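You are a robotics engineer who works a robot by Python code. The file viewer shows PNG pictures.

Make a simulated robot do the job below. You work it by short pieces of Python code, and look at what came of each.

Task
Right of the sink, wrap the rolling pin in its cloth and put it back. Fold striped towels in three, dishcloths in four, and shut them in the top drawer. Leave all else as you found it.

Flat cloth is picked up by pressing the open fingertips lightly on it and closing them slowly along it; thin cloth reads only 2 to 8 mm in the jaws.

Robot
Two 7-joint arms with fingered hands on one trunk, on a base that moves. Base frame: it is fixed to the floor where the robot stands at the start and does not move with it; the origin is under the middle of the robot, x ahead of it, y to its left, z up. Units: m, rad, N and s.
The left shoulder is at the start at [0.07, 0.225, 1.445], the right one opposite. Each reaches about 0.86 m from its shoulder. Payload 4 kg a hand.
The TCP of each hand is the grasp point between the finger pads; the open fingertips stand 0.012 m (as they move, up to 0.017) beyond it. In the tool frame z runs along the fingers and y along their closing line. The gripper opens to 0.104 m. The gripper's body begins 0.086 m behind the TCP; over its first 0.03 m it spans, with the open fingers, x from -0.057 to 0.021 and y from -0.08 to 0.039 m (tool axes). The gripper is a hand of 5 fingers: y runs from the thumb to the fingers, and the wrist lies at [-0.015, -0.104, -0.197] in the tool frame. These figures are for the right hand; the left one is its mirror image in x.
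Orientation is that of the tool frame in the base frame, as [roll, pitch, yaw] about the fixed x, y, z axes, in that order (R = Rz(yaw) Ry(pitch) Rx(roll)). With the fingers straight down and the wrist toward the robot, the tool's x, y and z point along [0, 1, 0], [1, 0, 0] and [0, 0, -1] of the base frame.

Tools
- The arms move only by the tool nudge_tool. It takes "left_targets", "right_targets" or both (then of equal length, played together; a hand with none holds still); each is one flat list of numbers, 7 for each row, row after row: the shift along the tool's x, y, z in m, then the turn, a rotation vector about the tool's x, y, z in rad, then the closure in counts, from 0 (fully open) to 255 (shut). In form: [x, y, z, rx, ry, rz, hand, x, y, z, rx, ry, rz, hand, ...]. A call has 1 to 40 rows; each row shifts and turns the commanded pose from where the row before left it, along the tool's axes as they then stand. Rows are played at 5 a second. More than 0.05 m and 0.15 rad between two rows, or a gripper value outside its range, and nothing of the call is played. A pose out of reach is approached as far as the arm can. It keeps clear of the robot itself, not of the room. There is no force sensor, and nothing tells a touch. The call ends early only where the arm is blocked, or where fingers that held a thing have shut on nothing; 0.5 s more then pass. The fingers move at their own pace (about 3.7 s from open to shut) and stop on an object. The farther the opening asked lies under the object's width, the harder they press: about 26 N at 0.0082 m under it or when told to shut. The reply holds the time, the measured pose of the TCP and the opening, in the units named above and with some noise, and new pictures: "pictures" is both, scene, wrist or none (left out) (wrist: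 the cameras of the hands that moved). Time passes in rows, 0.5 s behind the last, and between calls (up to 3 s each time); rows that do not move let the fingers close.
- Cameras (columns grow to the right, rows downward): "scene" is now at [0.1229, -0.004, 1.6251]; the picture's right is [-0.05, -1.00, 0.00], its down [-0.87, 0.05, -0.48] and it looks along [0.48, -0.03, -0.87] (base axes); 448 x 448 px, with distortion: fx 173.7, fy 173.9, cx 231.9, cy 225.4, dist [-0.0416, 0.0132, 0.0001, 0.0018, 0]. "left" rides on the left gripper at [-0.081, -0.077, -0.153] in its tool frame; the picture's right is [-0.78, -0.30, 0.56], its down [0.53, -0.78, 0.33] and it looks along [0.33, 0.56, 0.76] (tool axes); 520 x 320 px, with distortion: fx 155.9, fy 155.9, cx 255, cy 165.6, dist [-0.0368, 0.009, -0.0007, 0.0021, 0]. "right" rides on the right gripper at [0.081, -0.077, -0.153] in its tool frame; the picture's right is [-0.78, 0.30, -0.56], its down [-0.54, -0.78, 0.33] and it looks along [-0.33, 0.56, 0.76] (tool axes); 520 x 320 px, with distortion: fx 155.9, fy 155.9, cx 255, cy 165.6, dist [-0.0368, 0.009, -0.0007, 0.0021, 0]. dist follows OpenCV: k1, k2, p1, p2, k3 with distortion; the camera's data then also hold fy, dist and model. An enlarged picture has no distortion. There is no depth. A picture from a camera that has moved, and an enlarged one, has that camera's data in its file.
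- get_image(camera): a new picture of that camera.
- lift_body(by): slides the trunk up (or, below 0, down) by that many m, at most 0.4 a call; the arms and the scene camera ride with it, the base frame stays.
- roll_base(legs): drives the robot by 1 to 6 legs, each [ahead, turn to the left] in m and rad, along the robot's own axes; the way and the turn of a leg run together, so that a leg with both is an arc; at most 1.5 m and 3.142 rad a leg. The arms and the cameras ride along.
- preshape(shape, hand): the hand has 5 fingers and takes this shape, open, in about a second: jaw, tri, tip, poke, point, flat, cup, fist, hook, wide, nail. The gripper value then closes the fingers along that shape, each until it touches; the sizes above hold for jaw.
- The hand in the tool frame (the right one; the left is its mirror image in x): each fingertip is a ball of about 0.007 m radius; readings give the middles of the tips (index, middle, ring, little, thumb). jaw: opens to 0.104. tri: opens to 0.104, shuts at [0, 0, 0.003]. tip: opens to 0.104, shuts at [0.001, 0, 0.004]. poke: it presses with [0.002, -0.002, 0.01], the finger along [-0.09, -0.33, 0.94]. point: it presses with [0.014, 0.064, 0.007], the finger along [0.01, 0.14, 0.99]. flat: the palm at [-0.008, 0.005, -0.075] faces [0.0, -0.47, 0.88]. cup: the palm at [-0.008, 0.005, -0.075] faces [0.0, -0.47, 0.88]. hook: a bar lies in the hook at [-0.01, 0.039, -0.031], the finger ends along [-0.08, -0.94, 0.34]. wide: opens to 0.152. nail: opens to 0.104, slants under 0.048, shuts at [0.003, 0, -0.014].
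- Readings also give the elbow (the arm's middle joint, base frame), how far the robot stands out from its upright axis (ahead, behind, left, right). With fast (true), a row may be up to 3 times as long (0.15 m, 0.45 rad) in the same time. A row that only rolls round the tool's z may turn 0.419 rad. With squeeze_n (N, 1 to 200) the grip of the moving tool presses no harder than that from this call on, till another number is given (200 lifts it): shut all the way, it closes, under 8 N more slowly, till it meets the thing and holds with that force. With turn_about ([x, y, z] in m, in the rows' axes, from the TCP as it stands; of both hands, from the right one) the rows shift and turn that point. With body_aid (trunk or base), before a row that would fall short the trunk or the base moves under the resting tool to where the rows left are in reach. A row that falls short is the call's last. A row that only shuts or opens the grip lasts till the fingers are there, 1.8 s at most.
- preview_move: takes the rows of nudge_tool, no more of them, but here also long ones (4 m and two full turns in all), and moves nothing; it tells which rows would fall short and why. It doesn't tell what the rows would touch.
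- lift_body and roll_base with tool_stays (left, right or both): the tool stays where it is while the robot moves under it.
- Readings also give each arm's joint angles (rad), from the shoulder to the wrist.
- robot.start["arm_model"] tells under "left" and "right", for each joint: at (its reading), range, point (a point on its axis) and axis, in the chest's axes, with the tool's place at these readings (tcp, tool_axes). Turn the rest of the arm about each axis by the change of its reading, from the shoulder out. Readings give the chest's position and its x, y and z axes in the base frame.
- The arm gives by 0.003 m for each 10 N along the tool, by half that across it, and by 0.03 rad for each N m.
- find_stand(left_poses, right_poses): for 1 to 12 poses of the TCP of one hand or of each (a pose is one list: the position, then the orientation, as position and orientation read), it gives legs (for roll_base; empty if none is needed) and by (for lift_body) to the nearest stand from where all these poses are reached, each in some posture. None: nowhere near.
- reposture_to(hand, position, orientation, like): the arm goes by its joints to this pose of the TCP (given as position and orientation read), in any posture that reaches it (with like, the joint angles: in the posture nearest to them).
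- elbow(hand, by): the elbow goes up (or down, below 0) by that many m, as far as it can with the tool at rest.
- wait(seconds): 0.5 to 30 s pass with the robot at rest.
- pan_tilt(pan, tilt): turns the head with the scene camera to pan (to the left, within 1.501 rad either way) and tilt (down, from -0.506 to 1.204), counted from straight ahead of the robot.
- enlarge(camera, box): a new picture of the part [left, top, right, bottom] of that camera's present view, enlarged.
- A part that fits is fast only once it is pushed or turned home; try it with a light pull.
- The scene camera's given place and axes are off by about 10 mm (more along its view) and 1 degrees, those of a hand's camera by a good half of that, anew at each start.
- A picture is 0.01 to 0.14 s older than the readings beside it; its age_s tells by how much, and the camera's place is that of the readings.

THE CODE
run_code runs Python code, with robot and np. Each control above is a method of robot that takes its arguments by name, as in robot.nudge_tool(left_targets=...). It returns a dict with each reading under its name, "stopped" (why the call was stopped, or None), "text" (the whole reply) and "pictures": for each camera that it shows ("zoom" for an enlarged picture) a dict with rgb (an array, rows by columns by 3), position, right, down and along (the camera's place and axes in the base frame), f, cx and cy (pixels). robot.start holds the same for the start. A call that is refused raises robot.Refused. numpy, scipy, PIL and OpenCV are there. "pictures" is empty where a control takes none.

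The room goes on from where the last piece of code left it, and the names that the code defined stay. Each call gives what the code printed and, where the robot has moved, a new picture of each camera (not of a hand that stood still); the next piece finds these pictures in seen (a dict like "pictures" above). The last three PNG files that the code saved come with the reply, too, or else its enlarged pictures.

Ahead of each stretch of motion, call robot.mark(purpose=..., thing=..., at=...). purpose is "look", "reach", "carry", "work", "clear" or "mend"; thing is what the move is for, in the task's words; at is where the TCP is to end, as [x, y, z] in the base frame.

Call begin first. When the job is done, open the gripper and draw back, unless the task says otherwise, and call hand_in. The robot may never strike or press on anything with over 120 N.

Request:
begin()

```text
The code runs in /workdir/runs/start0.
t: 0.0
left_position: [0.5479, 0.1807, 0.9779]
left_orientation: [-3.142, 0.0, 1.571]
left_width: 0.1035
left_shape: jaw
left_fingertips: [[-0.0065, 0.0581, 0.0029], [0.0114, 0.0587, 0.0035], [0.0277, 0.06, 0.0007], [0.0431, 0.0564, -0.0189], [0.0002, -0.0589, 0.0022]]
left_joint angles: [0.229, 0.311, -0.417, 1.662, 0.099, -1.155, 0.466]
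left_elbow: [0.16, 0.318, 1.141]
right_position: [0.425, -0.2801, 0.9876]
right_orientation: [3.142, 0.0, 1.571]
right_width: 0.1038
right_shape: jaw
right_fingertips: [[0.0062, 0.0582, 0.003], [-0.0116, 0.0594, 0.0037], [-0.029, 0.0594, 0.0], [-0.0427, 0.0564, -0.019], [0.0, -0.059, 0.0024]]
right_joint angles: [-0.234, 0.227, 0.08, 2.047, 0.225, -1.171, 0.035]
right_elbow: [0.015, -0.301, 1.128]
trunk travel left (down, up): [-0.94, 0.0]
robot x, y, heading: [0.0008, -0.0005, -0.002]
stands out: [0.62, 0.27, 0.39, 0.36]
chest position: [0.0002, 0.0, 1.4449]
chest axes: [[1.0, 0.0, -0.0001], [0.0, 1.0, 0.0], [0.0001, 0.0, 1.0]]
head pan, tilt: [-0.054, 1.065]
at 0 s; pictures: scene, right, left
```

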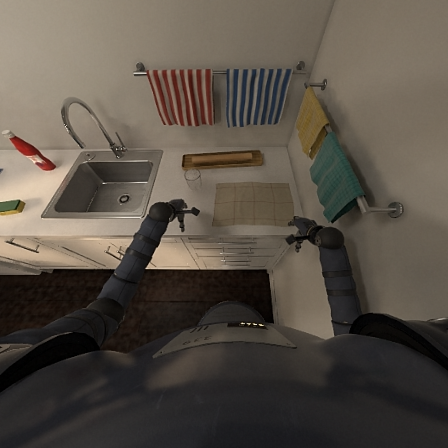

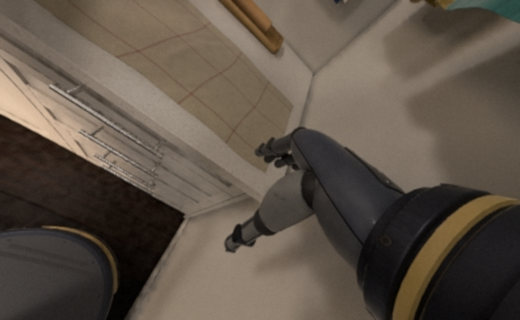

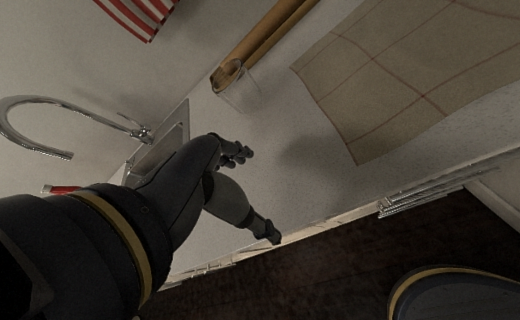

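```python
print(robot.start.keys())
for k,v in robot.start.items():
    if k not in('pictures','text'): print(k,v)
for k,p in robot.start['pictures'].items():
    print(k,{a:b for a,b in p.items() if a!='rgb'})
from PIL import Image
Z={}
for i,b in enumerate([[160,130,310,280],[125,45,325,145],[280,70,430,240]]):
    r=robot.enlarge(camera='scene',box=b)
    Z[i]=r['pictures']['zoom']
    print({a:b for a,b in Z[i].items() if a!='rgb'},Z[i]['rgb'].shape)
```

```text
dict_keys(['stopped', 'text', 't', 'left_position', 'left_orientation', 'left_width', 'left_shape', 'left_fingertips', 'left_joint angles', 'left_elbow', 'right_position', 'right_orientation', 'right_width', 'right_shape', 'right_fingertips', 'right_joint angles', 'right_elbow', 'trunk travel left (down, up)', 'robot x, y, heading', 'stands out', 'chest position', 'chest axes', 'head pan, tilt', 'pictures', 'arm_model'])
stopped None
t 0.0
left_position [0.5479, 0.1807, 0.9779]
left_orientation [-3.142, 0.0, 1.571]
left_width 0.1035
left_shape jaw
left_fingertips [[-0.0065, 0.0581, 0.0029], [0.0114, 0.0587, 0.0035], [0.0277, 0.06, 0.0007], [0.0431, 0.0564, -0.0189], [0.0002, -0.0589, 0.0022]]
left_joint angles [0.229, 0.311, -0.417, 1.662, 0.099, -1.155, 0.466]
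left_elbow [0.16, 0.318, 1.141]
right_position [0.425, -0.2801, 0.9876]
right_orientation [3.142, 0.0, 1.571]
right_width 0.1038
right_shape jaw
right_fingertips [[0.0062, 0.0582, 0.003], [-0.0116, 0.0594, 0.0037], [-0.029, 0.0594, 0.0], [-0.0427, 0.0564, -0.019], [0.0, -0.059, 0.0024]]
right_joint angles [-0.234, 0.227, 0.08, 2.047, 0.225, -1.171, 0.035]
right_elbow [0.015, -0.301, 1.128]
trunk travel left (down, up) [-0.94, 0.0]
robot x, y, heading [0.0008, -0.0005, -0.002]
stands out [0.62, 0.27, 0.39, 0.36]
chest position [0.0002, 0.0, 1.4449]
chest axes [[1.0, 0.0, -0.0001], [0.0, 1.0, 0.0], [0.0001, 0.0, 1.0]]
head pan, tilt [-0.054, 1.065]
arm_model {'left': {'at': [0.22881, 0.30997, -0.41661, 1.66103, 0.10001, -1.15558, 0.466], 'range': [[-1.15192, 2.96706], [-0.40143, 2.56563], [-2.56563, 2.56563], [0.03491, 2.51327], [-2.86234, 2.86234], [-2.00713, 2.00713], [-3.00197, 3.00197]], 'point': [[0.0698, 0.155, 0.0001], [0.0698, 0.225, 0.0001], [0.0912, 0.2552, -0.0917], [0.1595, 0.318, -0.3042], [0.2543, 0.2826, -0.3056], [0.4431, 0.1959, -0.2697], [0.4762, 0.1958, -0.3136]], 'axis': [[0.0, -1.0, 0.0], [0.9739, 0.0, 0.227], [-0.2162, -0.3051, 0.9275], [-0.3308, -0.8708, -0.3636], [-0.8954, 0.4113, -0.1705], [-0.3589, -0.8934, -0.2704], [-0.6024, 0.0004, 0.7982]], 'slides': [False, False, False, False, False, False, False], 'tcp': [0.5477, 0.1808, -0.4669], 'tool_axes': [[0.0003, 1.0, -0.0003], [1.0, -0.0003, 0.0007], [0.0007, -0.0003, -1.0]]}, 'right': {'at': [-0.2337, 0.22637, 0.08081, 2.04657, 0.22427, -1.17199, 0.03543], 'range': [[-1.15192, 2.96706], [-0.40143, 2.56563], [-2.56563, 2.56563], [0.03491, 2.51327], [-2.86234, 2.86234], [-2.00713, 2.00713], [-3.00197, 3.00197]], 'point': [[0.0698, -0.155, 0.0001], [0.0698, -0.225, 0.0001], [0.0475, -0.2472, -0.0938],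 [0.0149, -0.3006, -0.317], [0.1159, -0.3021, -0.3116], [0.3202, -0.2951, -0.26], [0.3533, -0.2951, -0.3039]], 'axis': [[0.0, -1.0, 0.0], [-0.9728, 0.0, 0.2315], [-0.2256, -0.2245, -0.948], [-0.0267, -0.9713, 0.2363], [0.969, 0.0329, 0.2448], [0.0285, -0.9994, 0.0212], [0.6024, 0.0002, -0.7982]], 'slides': [False, False, False, False, False, False, False], 'tcp': [0.4247, -0.2801, -0.4571], 'tool_axes': [[-0.0003, 1.0, 0.0001], [1.0, 0.0003, 0.0007], [0.0007, 0.0001, -1.0]]}}
scene {'position': array([ 0.1229, -0.004 ,  1.6251]), 'right': array([-0.0535, -0.9986,  0.    ]), 'down': array([-0.8735,  0.0468, -0.4846]), 'along': array([ 0.4839, -0.0259, -0.8747]), 'f': 173.7, 'cx': 231.9, 'cy': 225.4, 'fy': 173.9, 'dist': array([-0.0416,  0.0132,  0.0001,  0.0018,  0.    ]), 'model': 'radial', 'age_s': 0.051}
right {'position': array([ 0.3483, -0.1989,  1.1409]), 'right': array([ 0.2961, -0.7758,  0.5572]), 'down': array([-0.7753, -0.5359, -0.334 ]), 'along': array([ 0.5578, -0.3332, -0.7602]), 'f': 155.9, 'cx': 255.0, 'cy': 165.6, 'fy': 155.9, 'dist': array([-0.0368,  0.009 , -0.0007,  0.0021,  0.    ]), 'model': 'radial', 'age_s': 0.026}
left {'position': array([0.4701, 0.0996, 1.1307]), 'right': array([-0.2945, -0.7764, -0.5573]), 'down': array([-0.7765,  0.5343, -0.3341]), 'along': array([ 0.557 ,  0.3343, -0.7602]), 'f': 155.9, 'cx': 255.0, 'cy': 165.6, 'fy': 155.9, 'dist': array([-0.0368,  0.009 , -0.0007,  0.0021,  0.    ]), 'model': 'radial', 'age_s': 0.041}
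{'position': array([ 0.1229, -0.004 ,  1.6251]), 'right': array([-0.0535, -0.9986,  0.    ]), 'down': array([-0.8735,  0.0468, -0.4846]), 'along': array([ 0.4839, -0.0259, -0.8747]), 'f': 509.8, 'cx': 215.3, 'cy': 285.5, 'age_s': 0.051} (448, 448, 3)
{'position': array([ 0.1229, -0.004 ,  1.6251]), 'right': array([-0.0535, -0.9986,  0.    ]), 'down': array([-0.8735,  0.0468, -0.4846]), 'along': array([ 0.4839, -0.0259, -0.8747]), 'f': 376.0, 'cx': 240.9, 'cy': 513.8, 'age_s': 0.051} (448, 448, 3)
{'position': array([ 0.1229, -0.004 ,  1.6251]), 'right': array([-0.0535, -0.9986,  0.    ]), 'down': array([-0.8735,  0.0468, -0.4846]), 'along': array([ 0.4839, -0.0259, -0.8747]), 'f': 444.6, 'cx': -98.2, 'cy': 409.5, 'age_s': 0.051} (448, 448, 3)
at 0 s; pictures: 002_zoom.png, 003_zoom.png, 004_zoom.png
```

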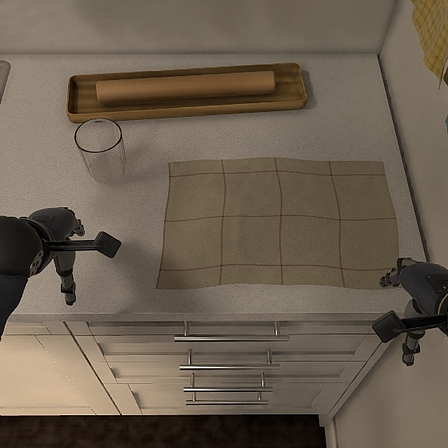

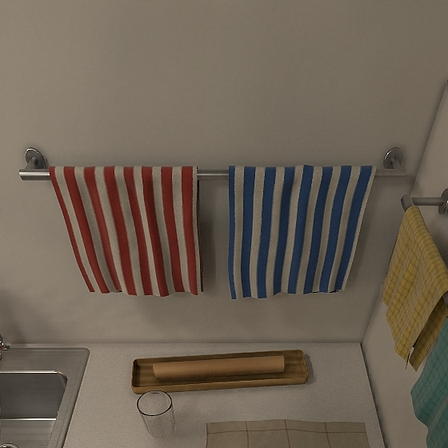

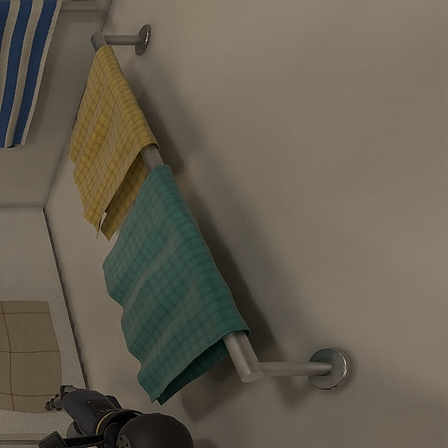

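```python
import cv2, time
from scipy.spatial.transform import Rotation as Rot
np.set_printoptions(precision=4,suppress=True)
def ray(p,u,v):
    if 'dist' in p:
        K=np.array([[p['f'],0,p['cx']],[0,p.get('fy',p['f']),p['cy']],[0,0,1]])
        x,y=cv2.undistortPointsIter(np.array([[[u,v]]],float),K,np.array(p['dist'],float),None,None,(3,50,1e-9))[0,0]
    else:
        x,y=(u-p['cx'])/p['f'],(v-p['cy'])/p['f']
    d=np.array(p['along'])+x*np.array(p['right'])+y*np.array(p['down'])
    return np.array(p['position']),d/np.linalg.norm(d)
def hit(p,u,v,val,ax=2):
    o,d=ray(p,u,v); return o+d*(val-o[ax])/d[ax]
def proj(p,X):
    X=np.atleast_2d(X)-p['position']
    c=np.stack([X@p['right'],X@p['down'],X@p['along']],1)
    x,y=c[:,0]/c[:,2],c[:,1]/c[:,2]
    if 'dist' in p:
        k1,k2,p1,p2,k3=p['dist']; r2=x*x+y*y; g=1+k1*r2+k2*r2**2+k3*r2**3
        x,y=x*g+2*p1*x*y+p2*(r2+2*x*x),y*g+p1*(r2+2*y*y)+2*p2*x*y
    return np.stack([p['cx']+p['f']*x,p['cy']+p.get('fy',p['f'])*y],1)
def tri(*obs):
    A=np.zeros((3,3));b=np.zeros(3);rs=[]
    for p,u,v in obs:
        o,d=ray(p,u,v);M=np.eye(3)-np.outer(d,d);A+=M;b+=M@o;rs.append((o,M))
    X=np.linalg.solve(A,b)
    return X,[round(float(np.linalg.norm(M@(X-o))),4) for o,M in rs]
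cnt=[0]
def show(p,s=2,box=None,name=None,pts=None,gain=1.0):
    im=p['rgb'] if isinstance(p,dict) else p
    if box is None: box=[0,0,im.shape[1],im.shape[0]]
    im=im[box[1]:box[3],box[0]:box[2]]
    im=cv2.resize(np.clip(im.astype(float)*gain,0,255).astype(np.uint8),None,fx=s,fy=s,interpolation=cv2.INTER_CUBIC)
    if pts is not None:
        for u,v in proj(p,pts):
            cv2.circle(im,(int((u+.5-box[0])*s),int((v+.5-box[1])*s)),3,(0,255,0),-1)
    cnt[0]+=1
    Image.fromarray(im).save(name or f'v{cnt[0]}.png')
P0=robot.start['pictures']
show(P0['left'],2,gain=1.4);show(P0['right'],2,gain=1.4);show(P0['scene'],2,gain=1.3)
```

```text
at 0 s; pictures: v1.png, v2.png, v3.png
```

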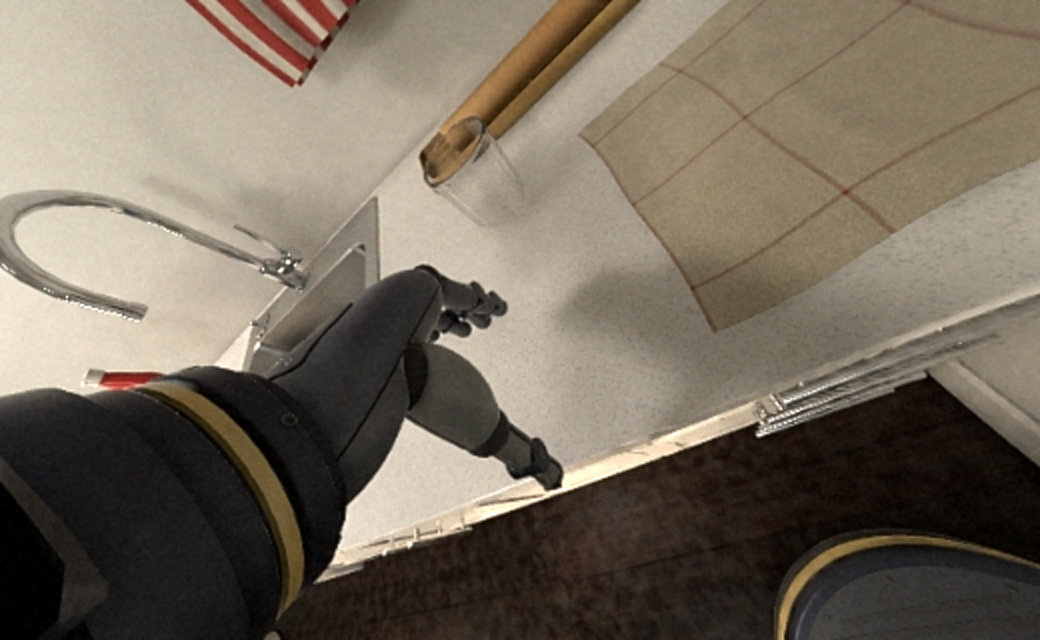

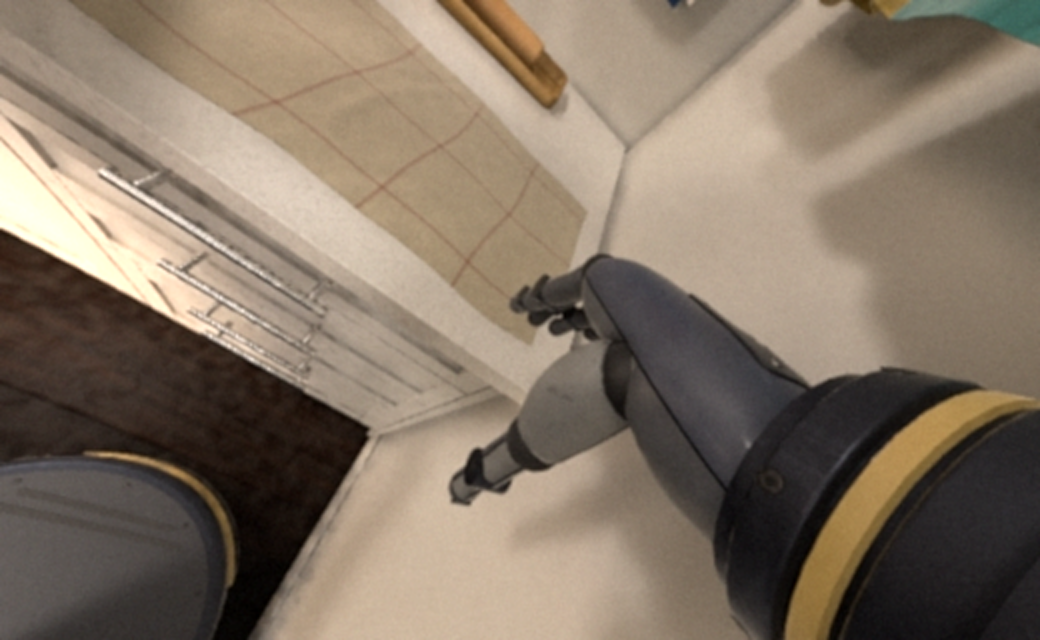

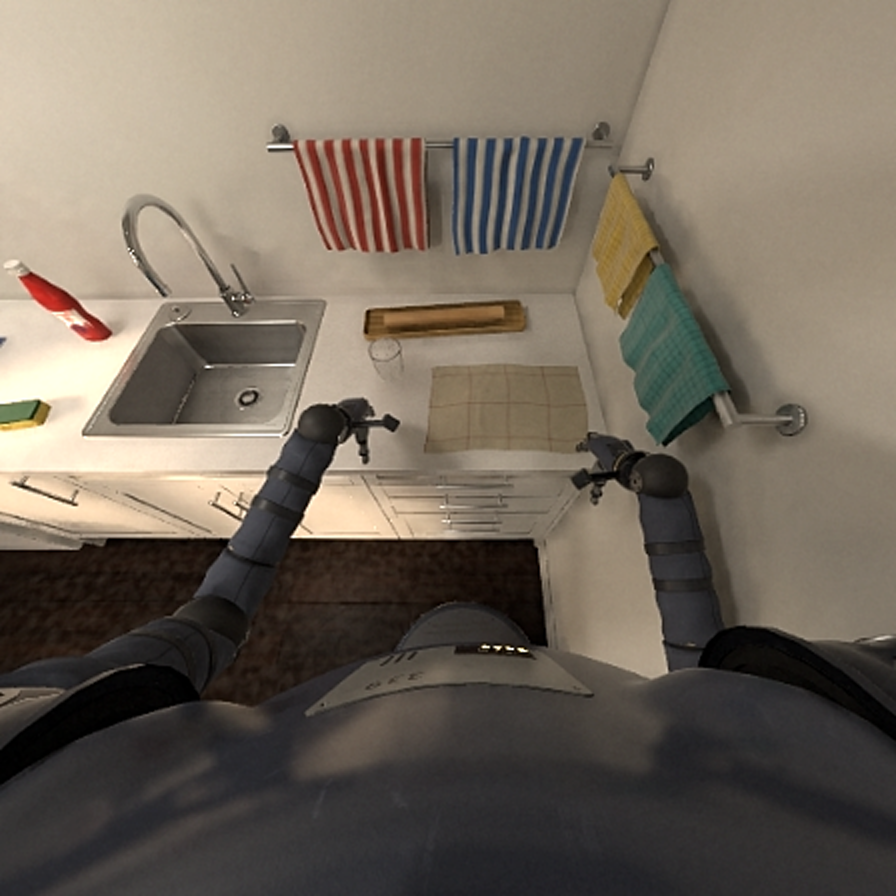

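```python
L0,R0,S0=P0['left'],P0['right'],P0['scene']
h=lambda u,v:((u+.5)/2-.5,(v+.5)/2-.5)
def T(name,*o):
    X,e=tri(*o);print(name,X,e);return X
T('far-left',(Z[0],169,162),(L0,*h(579,134)))
T('near-left',(Z[0],156,288),(L0,*h(716,331)))
T('far-right',(Z[0],383,162),(R0,*h(586,213)))
T('g11',(Z[0],223,217),(L0,*h(745,118)))
T('g10',(Z[0],221,266),(L0,*h(847,192)))
T('g21',(Z[0],282,215),(L0,*h(907,2)),(R0,*h(441,145)))
T('g21',(Z[0],282,215),(L0,*h(907,2)),(R0,*h(360,71)))
T('g31',(Z[0],340,218),(R0,*h(511,213)))
T('g30',(Z[0],343,270),(R0,*h(467,263)))
T('g20',(Z[0],282,266),(R0,*h(384,186)))
T('g10',(Z[0],221,266),(R0,*h(277,101)),(L0,*h(847,192)))
T('corner',(Z[0],378,55),(R0,*h(626,149)))
T('handleL',(Z[0],174,339),(R0,*h(101,172)),(L0,*h(757,433)))
T('handleR',(Z[0],289,338),(R0,*h(324,312)))
T('glassrim',(Z[0],98,136),(L0,*h(455,151)))
T('pinR',(Z[0],274,82),(R0,*h(535,53)))
T('red corner',(Z[1],201,294),(L0,*h(358,0)))
T('red corner L',(Z[1],90,292),(L0,*h(293,86)))
for n,b in [('a',[170,135,275,195]),('b',[180,225,290,280])]:
    Z[n]=robot.enlarge(camera='scene',box=b)['pictures']['zoom']
```

```text
far-left [0.7652 0.0453 0.931 ] [0.0004, 0.0004]
near-left [0.5404 0.0665 0.8869] [0.0096, 0.0096]
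far-right [ 0.7466 -0.3377  0.9279] [0.0027, 0.0027]
g11 [ 0.6592 -0.0441  0.9141] [0.0074, 0.0074]
g10 [ 0.5687 -0.0386  0.9042] [0.0094, 0.0094]
g21 [ 0.6606 -0.1447  0.9133] [0.0097, 0.0061, 0.0044]
g21 [ 0.6077 -0.1005  0.9683] [0.0354, 0.0199, 0.0232]
g31 [ 0.6193 -0.2389  0.9399] [0.0012, 0.0012]
g30 [ 0.5109 -0.222   0.9574] [0.0028, 0.0028]
g20 [ 0.5421 -0.1361  0.9324] [0.0064, 0.0064]
g10 [ 0.5661 -0.0361  0.9132] [0.0116, 0.004, 0.0077]
corner [ 1.0426 -0.3905  0.9247] [0.0038, 0.0038]
handleL [0.4869 0.0611 0.7911] [0.0125, 0.0073, 0.0093]
handleR [ 0.4677 -0.1483  0.8193] [0.0076, 0.0076]
glassrim [0.7568 0.1496 1.0071] [0.0066, 0.0066]
pinR [ 0.9321 -0.158   0.9563] [0.0027, 0.0027]
red corner [1.0026 0.095  1.0981] [0.0528, 0.0528]
red corner L [1.0426 0.2984 1.0961] [0.0099, 0.0099]
at 0 s; pictures: 005_zoom.png, 006_zoom.png
```

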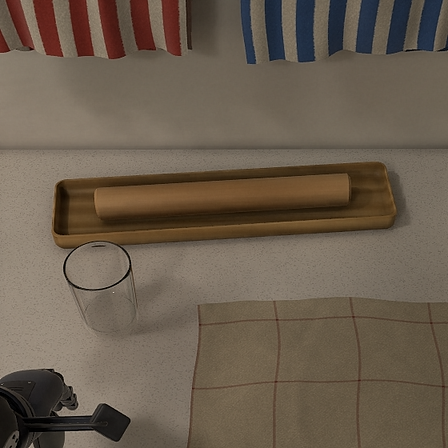

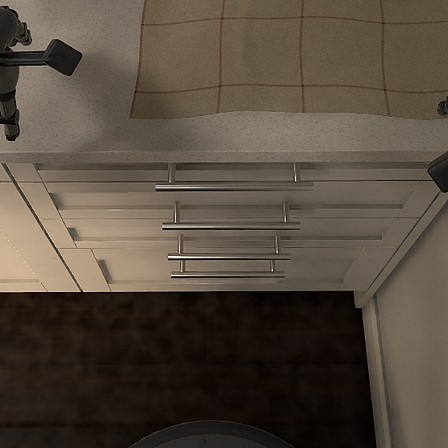

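```python
for zc in (0.915,):
  for n,p,u,v in [('back L',S0,*h(20,299)),('back',Z[0],10,56),('corner',Z[0],378,55),('side',Z[0],415,200),('side2',Z[0],430,255),('front',Z['b'],0,151),('front',Z['b'],430,151),('frontL',S0,*h(10,468)),
     ('cl FL',Z[0],169,162),('cl NL',Z[0],156,288),('cl FR',Z[0],383,162),('cl NR',Z[0],398,286),('glass base',Z['a'],110,313),('sink NR',S0,*h(287,435)),('sink FR',S0,*h(326,300))]:
    print(n,hit(p,u,v,zc))
for n,p,u,v in [('floor corner',S0,*h(535,541)),('floor wall',S0,*h(546,640)),('floor L',S0,*h(110,540)),('R corner',R0,*h(370,435)),('R wall',R0,*h(250,635))]:
    print(n,hit(p,u,v,0))
for n,p,u,v in [('R corner',R0,*h(626,149)),('R side',R0,*h(602,250)),('R front',R0,*h(525,392)),('R front',R0,*h(0,45)),('L front',L0,*h(345,548)),('L front',L0,*h(1030,283)),('L back',L0,*h(375,195))]:
    print(n,hit(p,u,v,0.915))
for n,u,v in [('pinL',96,203),('pinR',350,189),('trFL',55,180),('trNL',53,236),('trFR',386,161),('trNR',396,214)]:
    print(n,hit(Z['a'],u,v,0.94))
for n,b in [('c',[0,100,150,250]),('d',[285,70,345,170]),('e',[300,120,410,230])]:
    Z[n]=robot.enlarge(camera='scene',box=b)['pictures']['zoom']
```

```text
back L [1.1555 1.3854 0.915 ]
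back [1.0949 0.3801 0.915 ]
corner [ 1.0563 -0.4002  0.915 ]
side [ 0.6683 -0.3843  0.915 ]
side2 [ 0.5542 -0.3812  0.915 ]
front [0.4806 0.2151 0.915 ]
front [ 0.4548 -0.2675  0.915 ]
frontL [0.5285 1.0511 0.915 ]
cl FL [0.7796 0.0461 0.915 ]
cl NL [0.5162 0.0693 0.915 ]
cl FR [ 0.7586 -0.3469  0.915 ]
cl NR [ 0.4993 -0.3153  0.915 ]
glass base [0.7705 0.1592 0.915 ]
sink NR [0.584  0.4031 0.915 ]
sink FR [1.0808 0.3803 0.915 ]
floor corner [ 0.5241 -0.3575  0.    ]
floor wall [ 0.1107 -0.342   0.    ]
floor L [ 0.6252  1.6874 -0.    ]
R corner [ 0.5121 -0.3592  0.    ]
R wall [-0.0038 -0.3414  0.    ]
R corner [ 1.0702 -0.3943  0.915 ]
R side [ 0.7254 -0.3858  0.915 ]
R front [ 0.4674 -0.3327  0.915 ]
R front [0.4767 0.0411 0.915 ]
L front [0.5211 0.4543 0.915 ]
L front [ 0.4934 -0.0398  0.915 ]
L back [1.0792 0.3591 0.915 ]
pinL [0.9454 0.1821 0.94  ]
pinR [ 0.9548 -0.1657  0.94  ]
trFL [0.995  0.2418 0.94  ]
trNL [0.8852 0.235  0.94  ]
trFR [ 1.01  -0.223  0.94 ]
trNR [ 0.9023 -0.2221  0.94  ]
at 0 s; pictures: 007_zoom.png, 008_zoom.png, 009_zoom.png
```

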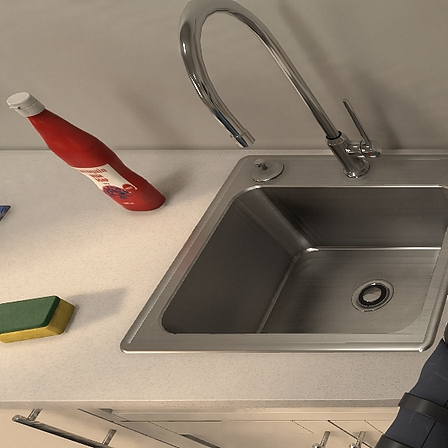

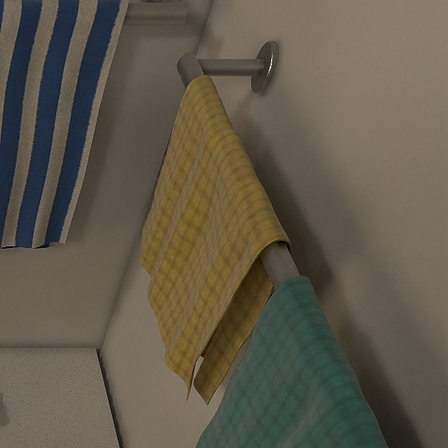

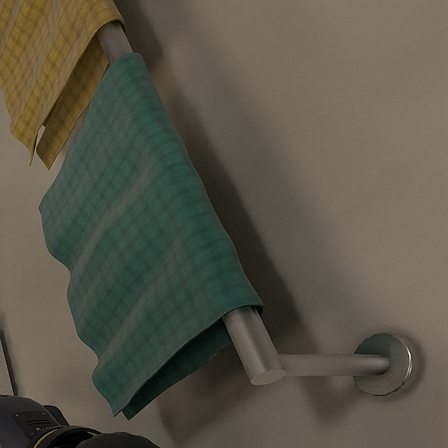

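```python
def hitp(p,u,v,n,c):
    o,d=ray(p,u,v); n=np.array(n,float); return o+d*(c-n@o)/(n@d)
th=-0.047
ex=np.array([np.cos(th),np.sin(th),0]);ey=np.array([-np.sin(th),np.cos(th),0])
C=np.array([1.058,-0.402,0.915]); cb=ex@C; cr=ey@C; print(cb,cr)
for n,u,v in [('plateL',36,159),('plateR',393,159)]:
    print(n,hitp(Z[1],u,v,ex,cb))
for off in (0.06,0.08,0.1):
  print(off)
  for n,u,v in [('barL',20,175),('redTL',50,168),('redTR',197,168),('blueTL',229,168),('blueTR',377,168),('redBL',90,292),('redBR',201,294),('blueBL',232,298),('blueBR',343,288)]:
    print(' ',n,hitp(Z[1],u,v,ex,cb-off))
for n,u,v in [('plateFar',144,39),('plateNear',329,369)]:
    print(n,hitp(Z[2],u,v,ey,cr))
for off in (0.06,0.08):
  print(off)
  for n,u,v in [('barNear',252,377),('postNear',258,369),('barFar',97,37),('grTN',236,333),('grTF',160,166),('yeTN',150,146),('yeTF',105,46),('grBN',153,403),('grBF',104,262),('yeBN',97,236),('yeBF',69,155)]:
    print(' ',n,hitp(Z[2],u,v,ey,cr+off))
```

```text
1.0757186987240306 -0.35184837816235315
plateL [1.0929 0.3399 1.3223]
plateR [ 1.0605 -0.3495  1.3209]
0.06
  barL [1.0337 0.3587 1.3188]
  redTL [1.0309 0.2986 1.3287]
  redTR [1.0182 0.029  1.3281]
  blueTL [ 1.0154 -0.0299  1.328 ]
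  blueTR [ 1.0026 -0.3026  1.3274]
  redBL [1.0312 0.305  1.1011]
  redBR [1.0189 0.0432 1.0953]
  blueBL [ 1.0154 -0.0303  1.0854]
  blueBR [ 1.0031 -0.292   1.1082]
0.08
  barL [1.0133 0.3506 1.3256]
  redTL [1.0105 0.2918 1.3354]
  redTR [0.9981 0.0282 1.3348]
  blueTL [ 0.9954 -0.0293  1.3347]
  blueTR [ 0.9829 -0.2959  1.3341]
  redBL [1.0108 0.2981 1.1128]
  redBR [0.9988 0.0422 1.1072]
  blueBL [ 0.9954 -0.0298  1.0975]
  blueBR [ 0.9834 -0.2855  1.1198]
0.1
  barL [0.9929 0.3424 1.3325]
  redTL [0.9902 0.2851 1.342 ]
  redTR [0.9781 0.0275 1.3415]
  blueTL [ 0.9754 -0.0287  1.3413]
  blueTR [ 0.9632 -0.2893  1.3408]
  redBL [0.9905 0.2912 1.1246]
  redBR [0.9787 0.0411 1.1191]
  blueBL [ 0.9754 -0.0292  1.1095]
  blueBR [ 0.9637 -0.2791  1.1314]
plateFar [ 0.8796 -0.3936  1.3238]
plateNear [ 0.3106 -0.3668  1.3206]
0.06
  barNear [ 0.3105 -0.3068  1.3136]
  postNear [ 0.3128 -0.3069  1.3221]
  barFar [ 0.9061 -0.3348  1.3172]
  grTN [ 0.3537 -0.3088  1.3177]
  grTF [ 0.5887 -0.3199  1.3203]
  yeTN [ 0.6281 -0.3217  1.3197]
  yeTF [ 0.8642 -0.3328  1.3229]
  grBN [ 0.3639 -0.3093  1.1768]
  grBF [ 0.6014 -0.3205  1.1692]
  yeBN [ 0.6523 -0.3229  1.1721]
  yeBF [ 0.8628 -0.3328  1.1666]
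0.08
  barNear [ 0.2978 -0.2862  1.3349]
  postNear [ 0.2999 -0.2863  1.3427]
  barFar [ 0.8528 -0.3123  1.3382]
  grTN [ 0.3379 -0.288   1.3386]
  grTF [ 0.557  -0.2983  1.3411]
  yeTN [ 0.5937 -0.3001  1.3405]
  yeTF [ 0.8137 -0.3104  1.3434]
  grBN [ 0.3475 -0.2885  1.2073]
  grBF [ 0.5688 -0.2989  1.2003]
  yeBN [ 0.6163 -0.3011  1.203 ]
  yeBF [ 0.8124 -0.3104  1.1978]
at 0 s; pictures: none, as the robot has not moved
```

```python
lib=r'''
from scipy.interpolate import PchipInterpolator
AM=robot.start['arm_model']
ST=dict(robot.start)
TH=-0.047
def Rz(a): return Rot.from_euler('z',a).as_matrix()
def Ry(a): return Rot.from_euler('y',a).as_matrix()
def Rx(a): return Rot.from_euler('x',a).as_matrix()
RB=Rz(TH)
def B(p): return RB@np.array(p,float)      # room -> base
def Rm(p): return np.array(p,float)@RB     # base -> room
DOWN=np.array([[0,1,0],[1,0,0],[0,0,-1.]]).T
def ori(yaw=0,tilt=0,side=0):
    # room frame, degrees. tilt>0: fingers point ahead; side>0: fingers point to the left
    y,t,s=np.radians([yaw,tilt,side]); return Rz(y)@Ry(-t)@Rx(s)@DOWN
def fk(h,q,full=False):
    m=AM[h];R=np.eye(3);t=np.zeros(3);P=[];A=[]
    for i in range(7):
        a=np.array(m['axis'][i]);a=a/np.linalg.norm(a);p=np.array(m['point'][i])
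        P.append(R@p+t);A.append(R@a)
        Ri=Rot.from_rotvec(a*(q[i]-m['at'][i])).as_matrix()
        t=R@(p-Ri@p)+t;R=R@Ri
    return R@np.array(m['tcp'])+t,R@np.array(m['tool_axes']).T,np.array(P),np.array(A)
def ik(h,p,R,q0,it=60,bias=0.0):
    q=np.array(q0,float);rg=np.array(AM[h]['range']);qr=np.array(AM[h]['at'])
    for k in range(it):
        x,Rr,P,A=fk(h,q)
        e=np.r_[p-x,0.3*Rot.from_matrix(R@Rr.T).as_rotvec()]
        if np.linalg.norm(e)<2e-4 and not bias: break
        J=np.r_[np.cross(A,x-P).T,0.3*A.T]
        Ji=J.T@np.linalg.inv(J@J.T+1e-4*np.eye(6))
        dq=Ji@e
        if bias and k<it-10: dq+=(np.eye(7)-Ji@J)@(qr-q)*bias
        dq*=min(1,0.2/max(1e-9,abs(dq).max()))
        q=np.clip(q+dq,rg[:,0],rg[:,1])
    return q,np.linalg.norm(e)
def stand_now():
    c=Rm(ST['chest position']);a=ST['chest axes'][0];return (c[0],c[1],np.arctan2(a[1],a[0])-TH,c[2])
def test(h,p,R,st=None,q0=None,pr=True,bias=0.0):
    st=st or stand_now();Rc=Rz(st[2]);c=np.array([st[0],st[1],st[3]])
    q,e=ik(h,Rc.T@(np.array(p)-c),Rc.T@R,ST[h+'_joint angles'] if q0 is None else q0,bias=bias)
    _,_,P,_=fk(h,q);P=P@Rc.T+c
    if pr: print(h,np.array(p),'err %.3f'%e,'q',q.round(2),'elb',P[3].round(3),'wr',P[5].round(3))
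    return q,e,P
def meas(h,r=None):
    r=r or ST
    return Rm(r[h+'_position']),RB.T@Rot.from_euler('xyz',r[h+'_orientation']).as_matrix()
CMD={};GR={'left':0,'right':0};PIC=[]
def sync(hs=('left','right')):
    for h in hs: CMD[h]=meas(h)
def roomcam(p):
    p=dict(p)
    for k in('position','right','down','along'): p[k]=Rm(p[k])
    return p
def upd(r):
    for k,v in r.items():
        if k not in('pictures','text'): ST[k]=v
    if r.get('stopped'): print('STOPPED:',r['stopped'])
    return r
def rep(hs=('left','right')):
    for h in hs:
        p,R=meas(h);c=CMD[h]
        print(h,'p',p,'dp(mm)',((p-c[0])*1000).round(1),'dR',Rot.from_matrix(R@c[1].T).as_rotvec().round(3),'w',ST[h+'_width'],'elb',Rm(ST[h+'_elbow']).round(3),'q',np.round(ST[h+'_joint angles'],2))
def gw(w): return float(np.clip(255*(1-w/0.104),0,255))
def path(h,wps):
    # wps: (rows, pos, R, grip); None keeps the value
    p,R=CMD[h];g=GR[h];R0=R;ts=[0];V=[np.r_[p,0,0,0,g]]
    for n,p1,R1,g1 in wps:
        p=p if p1 is None else np.array(p1,float);R=R if R1 is None else R1;g=g if g1 is None else g1
        ts.append(ts[-1]+n);V.append(np.r_[p,Rot.from_matrix(R@R0.T).as_rotvec(),g])
    V=np.array(V);ts=np.array(ts,float)
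    f=PchipInterpolator(np.r_[-1,ts,ts[-1]+1],np.r_[V[:1],V,V[-1:]],axis=0)
    return [(v[:3],Rot.from_rotvec(v[3:6]).as_matrix()@R0,float(np.clip(v[6],0,255))) for v in f(np.arange(1,ts[-1]+1))]
def rows(h,pts):
    p,R=CMD[h];out=[]
    for p1,R1,g in pts:
        out.append(np.r_[R.T@(p1-p),Rot.from_matrix(R.T@R1).as_rotvec(),g]);p,R=p1,R1
    return np.array(out)
def play(P,dry=False,**kw):
    n=max(len(v) for v in P.values())
    for h in P: P[h]=P[h]+[P[h][-1]]*(n-len(P[h]))
    for h in P:
        rw=rows(h,P[h]);a,b=np.linalg.norm(rw[:,:3],axis=1).max(),np.linalg.norm(rw[:,3:6],axis=1).max()
        if dry or ((a>0.05 or b>0.15) and not kw.get('fast')): print(h,'rows',n,'max step %.3f turn %.3f'%(a,b))
        if not dry and not kw.get('fast'): assert a<=0.05 and b<=0.15
    if dry:
        for h in P:
            q=ST[h+'_joint angles']
            for i,(p,R,g) in enumerate(P[h]):
                q,e,_=test(h,p,R,q0=q,pr=(i%5==4 or i==n-1))
        print(robot.preview_move(**{h+'_targets':rows(h,P[h][:40]).ravel().tolist() for h in P})['text'])
        return
    for i in range(0,n,40):
        r=upd(robot.nudge_tool(**{h+'_targets':rows(h,P[h][i:i+40]).ravel().tolist() for h in P},**kw))
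        for h in P:
            p,R,g=P[h][i:i+40][-1];CMD[h]=(p,R);GR[h]=g
        if r['stopped']:
            print(r['text']);break
    rep(list(P));return r
def go(left=None,right=None,dry=False,**kw):
    return play({h:path(h,w) for h,w in(('left',left),('right',right)) if w},dry,**kw)
def mark(purpose,thing,at): robot.mark(purpose=purpose,thing=thing,at=[round(float(v),3) for v in B(at)])
def img(c): 
    p=roomcam(robot.get_image(camera=c)['pictures'][c]);p['cam']=c;PIC.append(p);return p
def zoom(c,box):
    p=roomcam(robot.enlarge(camera=c,box=[int(v) for v in box])['pictures']['zoom']);p['cam']=c;PIC.append(p);return p
'''
open('lib.py','w').write(lib);exec(lib)
sync();rep()
for st in [(0.15,0.08,-0.1,1.445),(0.16,0.08,-0.1,1.33)]:
    print(st)
    test('right',[0.948,0.05,0.94],ori(4,20),st,bias=.1)
    test('right',[0.63,-0.106,0.94],ori(0,10),st,bias=.1)
    test('right',[0.53,-0.22,0.92],ori(0,0),st,bias=.1)
    test('left',[0.53,0.0,0.92],ori(-10,0),st,bias=.1)
    test('right',[0.85,-0.2,0.90],ori(0,-28),st,bias=.1)
    for y in(-0.22,0.115): test('right',[1.016,y,1.33],ori(0,50),st,bias=.1)
    for y in(-0.02,0.315): test('left',[1.016,y,1.33],ori(0,50),st,bias=.1)
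print(Z['a']['f'],hit(S0,231,301.5,0.2),hit(S0,231,301.5,0.35))
```

```text
left p [0.5388 0.2062 0.9779] dp(mm) [0. 0. 0.] dR [0. 0. 0.] w 0.1035 elb [0.145 0.325 1.141] q [ 0.23  0.31 -0.42  1.66  0.1  -1.16  0.47]
right p [ 0.4377 -0.2598  0.9876] dp(mm) [0. 0. 0.] dR [0. 0. 0.] w 0.1038 elb [ 0.029 -0.3    1.128] q [-0.23  0.23  0.08  2.05  0.22 -1.17  0.04]
(0.15, 0.08, -0.1, 1.445)
right [0.948 0.05  0.94 ] err 0.067 q [ 0.92 -0.32 -0.05  0.15 -1.16 -0.18  1.09] elb [ 0.468 -0.074  1.272] wr [ 0.727 -0.001  1.117]
right [ 0.63  -0.106  0.94 ] err 0.000 q [-0.11 -0.04 -0.15  1.74 -0.09 -0.82  0.05] elb [ 0.183 -0.134  1.115] wr [ 0.493 -0.121  1.116]
right [ 0.53 -0.22  0.92] err 0.000 q [-0.29  0.23  0.01  1.89  0.25 -0.94 -0.05] elb [ 0.116 -0.217  1.132] wr [ 0.426 -0.235  1.117]
left [0.53 0.   0.92] err 0.000 q [-0.05 -0.02 -0.81  1.66 -0.5  -1.17  0.81] elb [0.238 0.278 1.115] wr [0.43  0.033 1.117]
right [ 0.85 -0.2   0.9 ] err 0.081 q [ 1.07 -0.   -0.15  0.08  0.14 -0.92 -0.09] elb [ 0.494 -0.177  1.303] wr [ 0.767 -0.203  1.156]
right [ 1.016 -0.22   1.33 ] err 0.000 q [ 1.1   0.09 -0.12  0.75  0.41 -0.33 -0.25] elb [ 0.495 -0.207  1.314] wr [ 0.798 -0.235  1.377]
right [1.016 0.115 1.33 ] err 0.070 q [ 1.34 -0.4  -0.48  0.24 -1.04 -0.44  1.43] elb [ 0.506 -0.044  1.395] wr [0.794 0.071 1.38 ]
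left [ 1.016 -0.02   1.33 ] err 0.000 q [ 1.32 -0.27 -0.81  0.38 -0.71 -0.63  1.43] elb [0.538 0.166 1.38 ] wr [ 0.798 -0.005  1.377]
left [1.016 0.315 1.33 ] err 0.000 q [ 0.92  0.36 -0.3   1.14  0.05 -0.5   0.41] elb [0.51  0.382 1.271] wr [0.798 0.33  1.377]
(0.16, 0.08, -0.1, 1.33)
right [0.948 0.05  0.94 ] err 0.023 q [ 1.07 -0.35 -0.05  0.18 -0.67 -0.34  0.63] elb [ 0.498 -0.064  1.2  ] wr [0.778 0.017 1.093]
right [ 0.63  -0.106  0.94 ] err 0.000 q [-0.06 -0.   -0.19  2.08 -0.08 -1.2   0.08] elb [ 0.206 -0.146  1.   ] wr [ 0.493 -0.121  1.116]
right [ 0.53 -0.22  0.92] err 0.000 q [-0.28  0.27  0.08  2.24  0.29 -1.31  0.02] elb [ 0.131 -0.234  1.019] wr [ 0.426 -0.235  1.117]
left [0.53 0.   0.92] err 0.000 q [ 0.01 -0.03 -0.87  1.99 -0.45 -1.54  0.7 ] elb [0.266 0.27  1.001] wr [0.43  0.033 1.117]
right [ 0.85 -0.2   0.9 ] err 0.034 q [ 1.14  0.01 -0.13  0.23  0.13 -1.19 -0.08] elb [ 0.514 -0.183  1.212] wr [ 0.813 -0.21   1.133]
right [ 1.016 -0.22   1.33 ] err 0.000 q [ 1.23  0.06 -0.04  0.86  0.27 -0.58 -0.17] elb [ 0.521 -0.203  1.24 ] wr [ 0.798 -0.235  1.377]
right [1.016 0.115 1.33 ] err 0.059 q [ 1.59 -0.4  -0.52  0.14 -0.65 -0.48  1.16] elb [ 0.519 -0.043  1.352] wr [0.811 0.06  1.377]
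left [ 1.016 -0.02   1.33 ] err 0.000 q [ 1.41 -0.25 -0.63  0.57 -0.51 -0.76  1.04] elb [0.556 0.173 1.295] wr [ 0.798 -0.005  1.377]
left [1.016 0.315 1.33 ] err 0.000 q [ 1.09  0.38 -0.3   1.21  0.17 -0.73  0.31] elb [0.545 0.385 1.205] wr [0.798 0.33  1.377]
730.2 [ 0.2526 -0.0036  0.2   ] [ 0.239  -0.0036  0.35  ]
at 0 s; pictures: none, as the robot has not moved
```

```python
for z in(0.05,0.15,0.25,0.35):
    print(z)
    for p,uv in[(R0,[(0,462),(100,452),(190,480),(236,540),(222,630)]),(L0,[(775,620),(800,560),(890,533),(1000,556)]),(S0,[(462,602),(405,635),(525,635)])]:
        print('  ',[hit(p,*h(*a),z)[:2].round(3).tolist() for a in uv])
Zb=roomcam(Z['b']);Za=roomcam(Z['a'])
for n,u,v in[('h1L',156,188),('h1R',313,186),('h2L',162,226),('h3L',168,257),('h4L',171,275),('h4R',285,274)]:
    print(n,hit(Zb,u,v,0.46,0))
for n,u,v in[('botL',108,291),('botR',352,289),('d1L',42,182),('d1R',420,180),('d2L',60,218),('d3L',76,248),('topL',32,163)]:
    print(n,hit(Zb,u,v,0.49,0))
for n,u,v in[('pinL',96,203),('pinR',350,189),('pinTop',225,180),('pinBot',225,212)]:
    print(n,hit(Za,u,v,0.942))
o,d1=ray(Za,225,180);o,d2=ray(Za,225,212);print('dia',np.linalg.norm(d1-d2)*np.linalg.norm(hit(Za,225,196,.942)-o))
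z1=zoom('scene',[178,142,222,192]);z2=zoom('scene',[228,140,272,180])
```

```text
0.05
   [[0.181, 0.245], [0.24, 0.143], [0.245, -0.032], [0.165, -0.194], [0.011, -0.276]]
   [[0.163, 0.215], [0.252, 0.097], [0.257, -0.082], [0.193, -0.192]]
   [[0.272, -0.002], [0.159, 0.235], [0.134, -0.25]]
0.15
   [[0.196, 0.205], [0.25, 0.111], [0.254, -0.047], [0.182, -0.195], [0.042, -0.269]]
   [[0.192, 0.204], [0.272, 0.098], [0.277, -0.065], [0.219, -0.165]]
   [[0.263, -0.002], [0.157, 0.22], [0.133, -0.234]]
0.25
   [[0.212, 0.164], [0.26, 0.08], [0.264, -0.063], [0.198, -0.195], [0.073, -0.262]]
   [[0.22, 0.194], [0.292, 0.098], [0.296, -0.048], [0.244, -0.138]]
   [[0.253, -0.002], [0.155, 0.205], [0.133, -0.218]]
0.35
   [[0.227, 0.123], [0.27, 0.049], [0.273, -0.078], [0.215, -0.196], [0.104, -0.255]]
   [[0.249, 0.183], [0.312, 0.098], [0.316, -0.031], [0.27, -0.111]]
   [[0.244, -0.002], [0.152, 0.19], [0.132, -0.203]]
h1L [0.46   0.0678 0.8299]
h1R [ 0.46   -0.1241  0.8331]
h2L [0.46   0.0688 0.6949]
h3L [0.46   0.0681 0.5539]
h4L [0.46   0.0685 0.4543]
h4R [ 0.46   -0.1243  0.4559]
botL [0.49   0.2045 0.2415]
botR [ 0.49   -0.2778  0.2446]
d1L [0.49   0.2208 0.7813]
d1R [ 0.49   -0.273   0.7804]
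d2L [0.49   0.2223 0.6489]
d3L [0.49   0.2223 0.5099]
topL [0.49   0.2207 0.8399]
pinL [0.9334 0.2257 0.942 ]
pinR [ 0.959  -0.1203  0.942 ]
pinTop [0.9785 0.0518 0.942 ]
pinBot [0.9148 0.0505 0.942 ]
dia 0.04067885391100733
at 0 s; pictures: 010_zoom.png, 011_zoom.png
```

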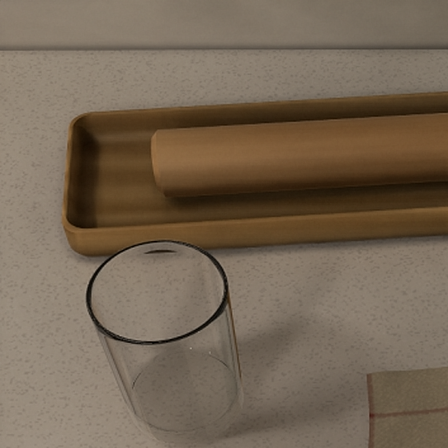

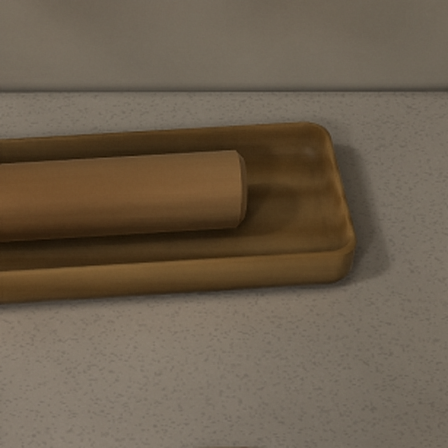

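```python
Lw=[(8,[0.46,0.27,1.12],ori(2.6,10),None)]
Rw=[(4,[0.45,-0.19,1.03],None,None),(4,[0.49,-0.14,1.14],ori(4,20),gw(0.066))]
Rw=[(4,[0.45,-0.19,1.03],ori(3,8),gw(0.085)),(5,[0.50,-0.13,1.16],ori(5,20),gw(0.066))]
go(left=Lw,right=Rw,dry=True)
for zt in(1.33,1.30,1.27):
    st=(0.185,0.08,0.0,zt)
    test('right',[0.947,0.053,0.942],ori(4,20),st,bias=.1)
    test('right',[0.86,-0.2,0.90],ori(0,-28),st,bias=.1)
    test('right',[0.53,-0.2,0.92],ori(10,0),st,bias=.1)
    test('left',[0.53,0.0,0.92],ori(-10,0),st,bias=.1)
```

```text
left rows 9 max step 0.032 turn 0.032
right rows 9 max step 0.040 turn 0.056
left [0.4849 0.2498 1.075 ] err 0.000 q [ 0.07  0.49 -0.28  2.1   0.18 -1.29  0.48] elb [0.091 0.38  1.153] wr [0.357 0.259 1.258]
left [0.46 0.27 1.12] err 0.000 q [-0.    0.57 -0.18  2.27  0.24 -1.34  0.49] elb [0.07  0.404 1.165] wr [0.322 0.279 1.296]
right [ 0.4582 -0.1746  1.053 ] err 0.000 q [-0.21  0.06 -0.08  2.21 -0.03 -1.17  0.1 ] elb [ 0.033 -0.243  1.119] wr [ 0.32  -0.198  1.228]
right [ 0.5  -0.13  1.16] err 0.000 q [-0.   -0.02 -0.18  2.31 -0.13 -1.32  0.09] elb [ 0.1   -0.211  1.115] wr [ 0.336 -0.159  1.31 ]
every row is in reach
left fingertips at the last pose, as now bent (base frame): [[0.53, 0.242, 1.127], [0.531, 0.259, 1.126], [0.531, 0.276, 1.131], [0.525, 0.291, 1.149], [0.414, 0.248, 1.108]]
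right fingertips at the last pose, as now bent (base frame): [[0.548, -0.145, 1.177], [0.55, -0.162, 1.177], [0.55, -0.179, 1.18], [0.542, -0.194, 1.198], [0.438, -0.155, 1.138]]
right [0.947 0.053 0.942] err 0.000 q [ 0.74 -0.25 -0.16  0.81 -0.38 -0.62  0.37] elb [ 0.485 -0.061  1.109] wr [0.783 0.027 1.092]
right [ 0.86 -0.2   0.9 ] err 0.002 q [ 1.18  0.11 -0.05  0.13  0.11 -1.15 -0.11] elb [ 0.565 -0.181  1.223] wr [ 0.858 -0.215  1.124]
right [ 0.53 -0.2   0.92] err 0.000 q [-0.48  0.34  0.18  2.33  0.44 -1.21 -0.06] elb [ 0.128 -0.259  1.047] wr [ 0.43  -0.233  1.117]
left [0.53 0.   0.92] err 0.000 q [-0.01 -0.06 -0.97  1.97 -0.48 -1.53  0.68] elb [0.262 0.268 1.002] wr [0.43  0.033 1.117]
right [0.947 0.053 0.942] err 0.000 q [ 0.74 -0.24 -0.17  0.91 -0.34 -0.71  0.33] elb [ 0.485 -0.062  1.078] wr [0.783 0.027 1.092]
right [ 0.86 -0.2   0.9 ] err 0.000 q [ 1.09  0.12 -0.06  0.41  0.12 -1.34 -0.09] elb [ 0.554 -0.185  1.166] wr [ 0.86  -0.215  1.123]
right [ 0.53 -0.2   0.92] err 0.000 q [-0.45  0.35  0.21  2.41  0.47 -1.32 -0.04] elb [ 0.138 -0.264  1.014] wr [ 0.43  -0.233  1.117]
left [0.53 0.   0.92] err 0.000 q [ 0.03 -0.09 -0.98  2.03 -0.47 -1.63  0.66] elb [0.275 0.26  0.973] wr [0.43  0.033 1.117]
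right [0.947 0.053 0.942] err 0.000 q [ 0.75 -0.24 -0.18  0.98 -0.31 -0.8   0.3 ] elb [ 0.488 -0.062  1.051] wr [0.783 0.027 1.092]
right [ 0.86 -0.2   0.9 ] err 0.000 q [ 1.07  0.13 -0.06  0.55  0.13 -1.46 -0.08] elb [ 0.551 -0.187  1.13 ] wr [ 0.86  -0.215  1.123]
right [ 0.53 -0.2   0.92] err 0.000 q [-0.4   0.37  0.25  2.47  0.51 -1.43 -0.01] elb [ 0.153 -0.27   0.981] wr [ 0.43  -0.233  1.117]
left [0.53 0.   0.92] err 0.000 q [ 0.07 -0.11 -1.    2.08 -0.46 -1.73  0.64] elb [0.29  0.251 0.946] wr [0.43  0.033 1.117]
at 0 s; pictures: scene
```

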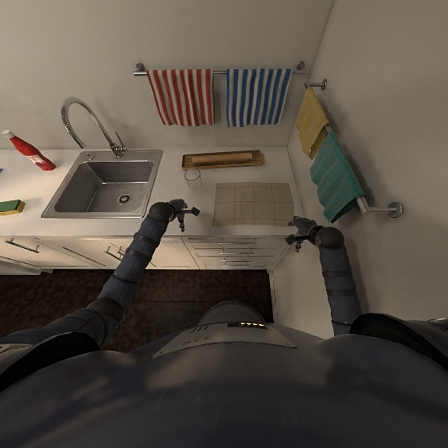

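```python
def snap(tag,boxes):
    out=[]
    for b in boxes:
        p=zoom('scene',b);p['tag']=tag;out.append(p)
    return out
A0=snap('s0',[[130,55,220,145],[220,55,310,145],[175,140,250,215],[235,140,310,215],[205,190,295,280]])
for c in('left','right'):
    p=img(c);p['tag']='s0';p['tool']=meas(c)
mark('reach','rolling pin',[0.68,-0.07,1.035])
go(left=Lw,right=Rw)
for c in('left','right'):
    p=img(c);p['tag']='s1';p['tool']=meas(c)
r=upd(robot.roll_base(legs=[[0,0.363],[0.2016,0],[0,-0.408]]));print(stand_now(),r['robot x, y, heading'])
A1=snap('s2',[[100,20,220,140],[220,20,340,140]])
r=upd(robot.lift_body(by=-0.125));print(stand_now());sync();rep()
S=img('scene');show(S,2,gain=1.3)
```

```text
left p [0.4598 0.2697 1.1199] dp(mm) [-0.2 -0.3 -0.1] dR [-0.002  0.004  0.002] w 0.1035 elb [0.07  0.403 1.165] q [-0.    0.57 -0.18  2.27  0.24 -1.34  0.49]
right p [ 0.4995 -0.1297  1.1603] dp(mm) [-0.5  0.3  0.3] dR [-0.002 -0.002 -0.004] w 0.0617 elb [ 0.12  -0.283  1.122] q [ 0.06  0.21 -0.31  2.31 -0.11 -1.35  0.35]
(np.float64(0.1852040562525899), np.float64(0.08089071360537947), np.float64(0.0037880013353827693), np.float64(1.4449000000000003)) [0.1878, 0.0745, -0.044]
(np.float64(0.1851088649520672), np.float64(0.08078612576524119), np.float64(0.003588196461272758), np.float64(1.3201000000000003))
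left p [0.6564 0.331  0.9958] dp(mm) [0. 0. 0.] dR [0. 0. 0.] w 0.1038 elb [0.273 0.48  1.04 ] q [-0.    0.57 -0.18  2.27  0.24 -1.34  0.49]
right p [ 0.6792 -0.0704  1.0362] dp(mm) [0. 0. 0.] dR [0. 0. 0.] w 0.0676 elb [ 0.294 -0.205  0.998] q [ 0.06  0.21 -0.31  2.31 -0.11 -1.35  0.35]
at 9 s; pictures: scene, right, left, v4.png
```

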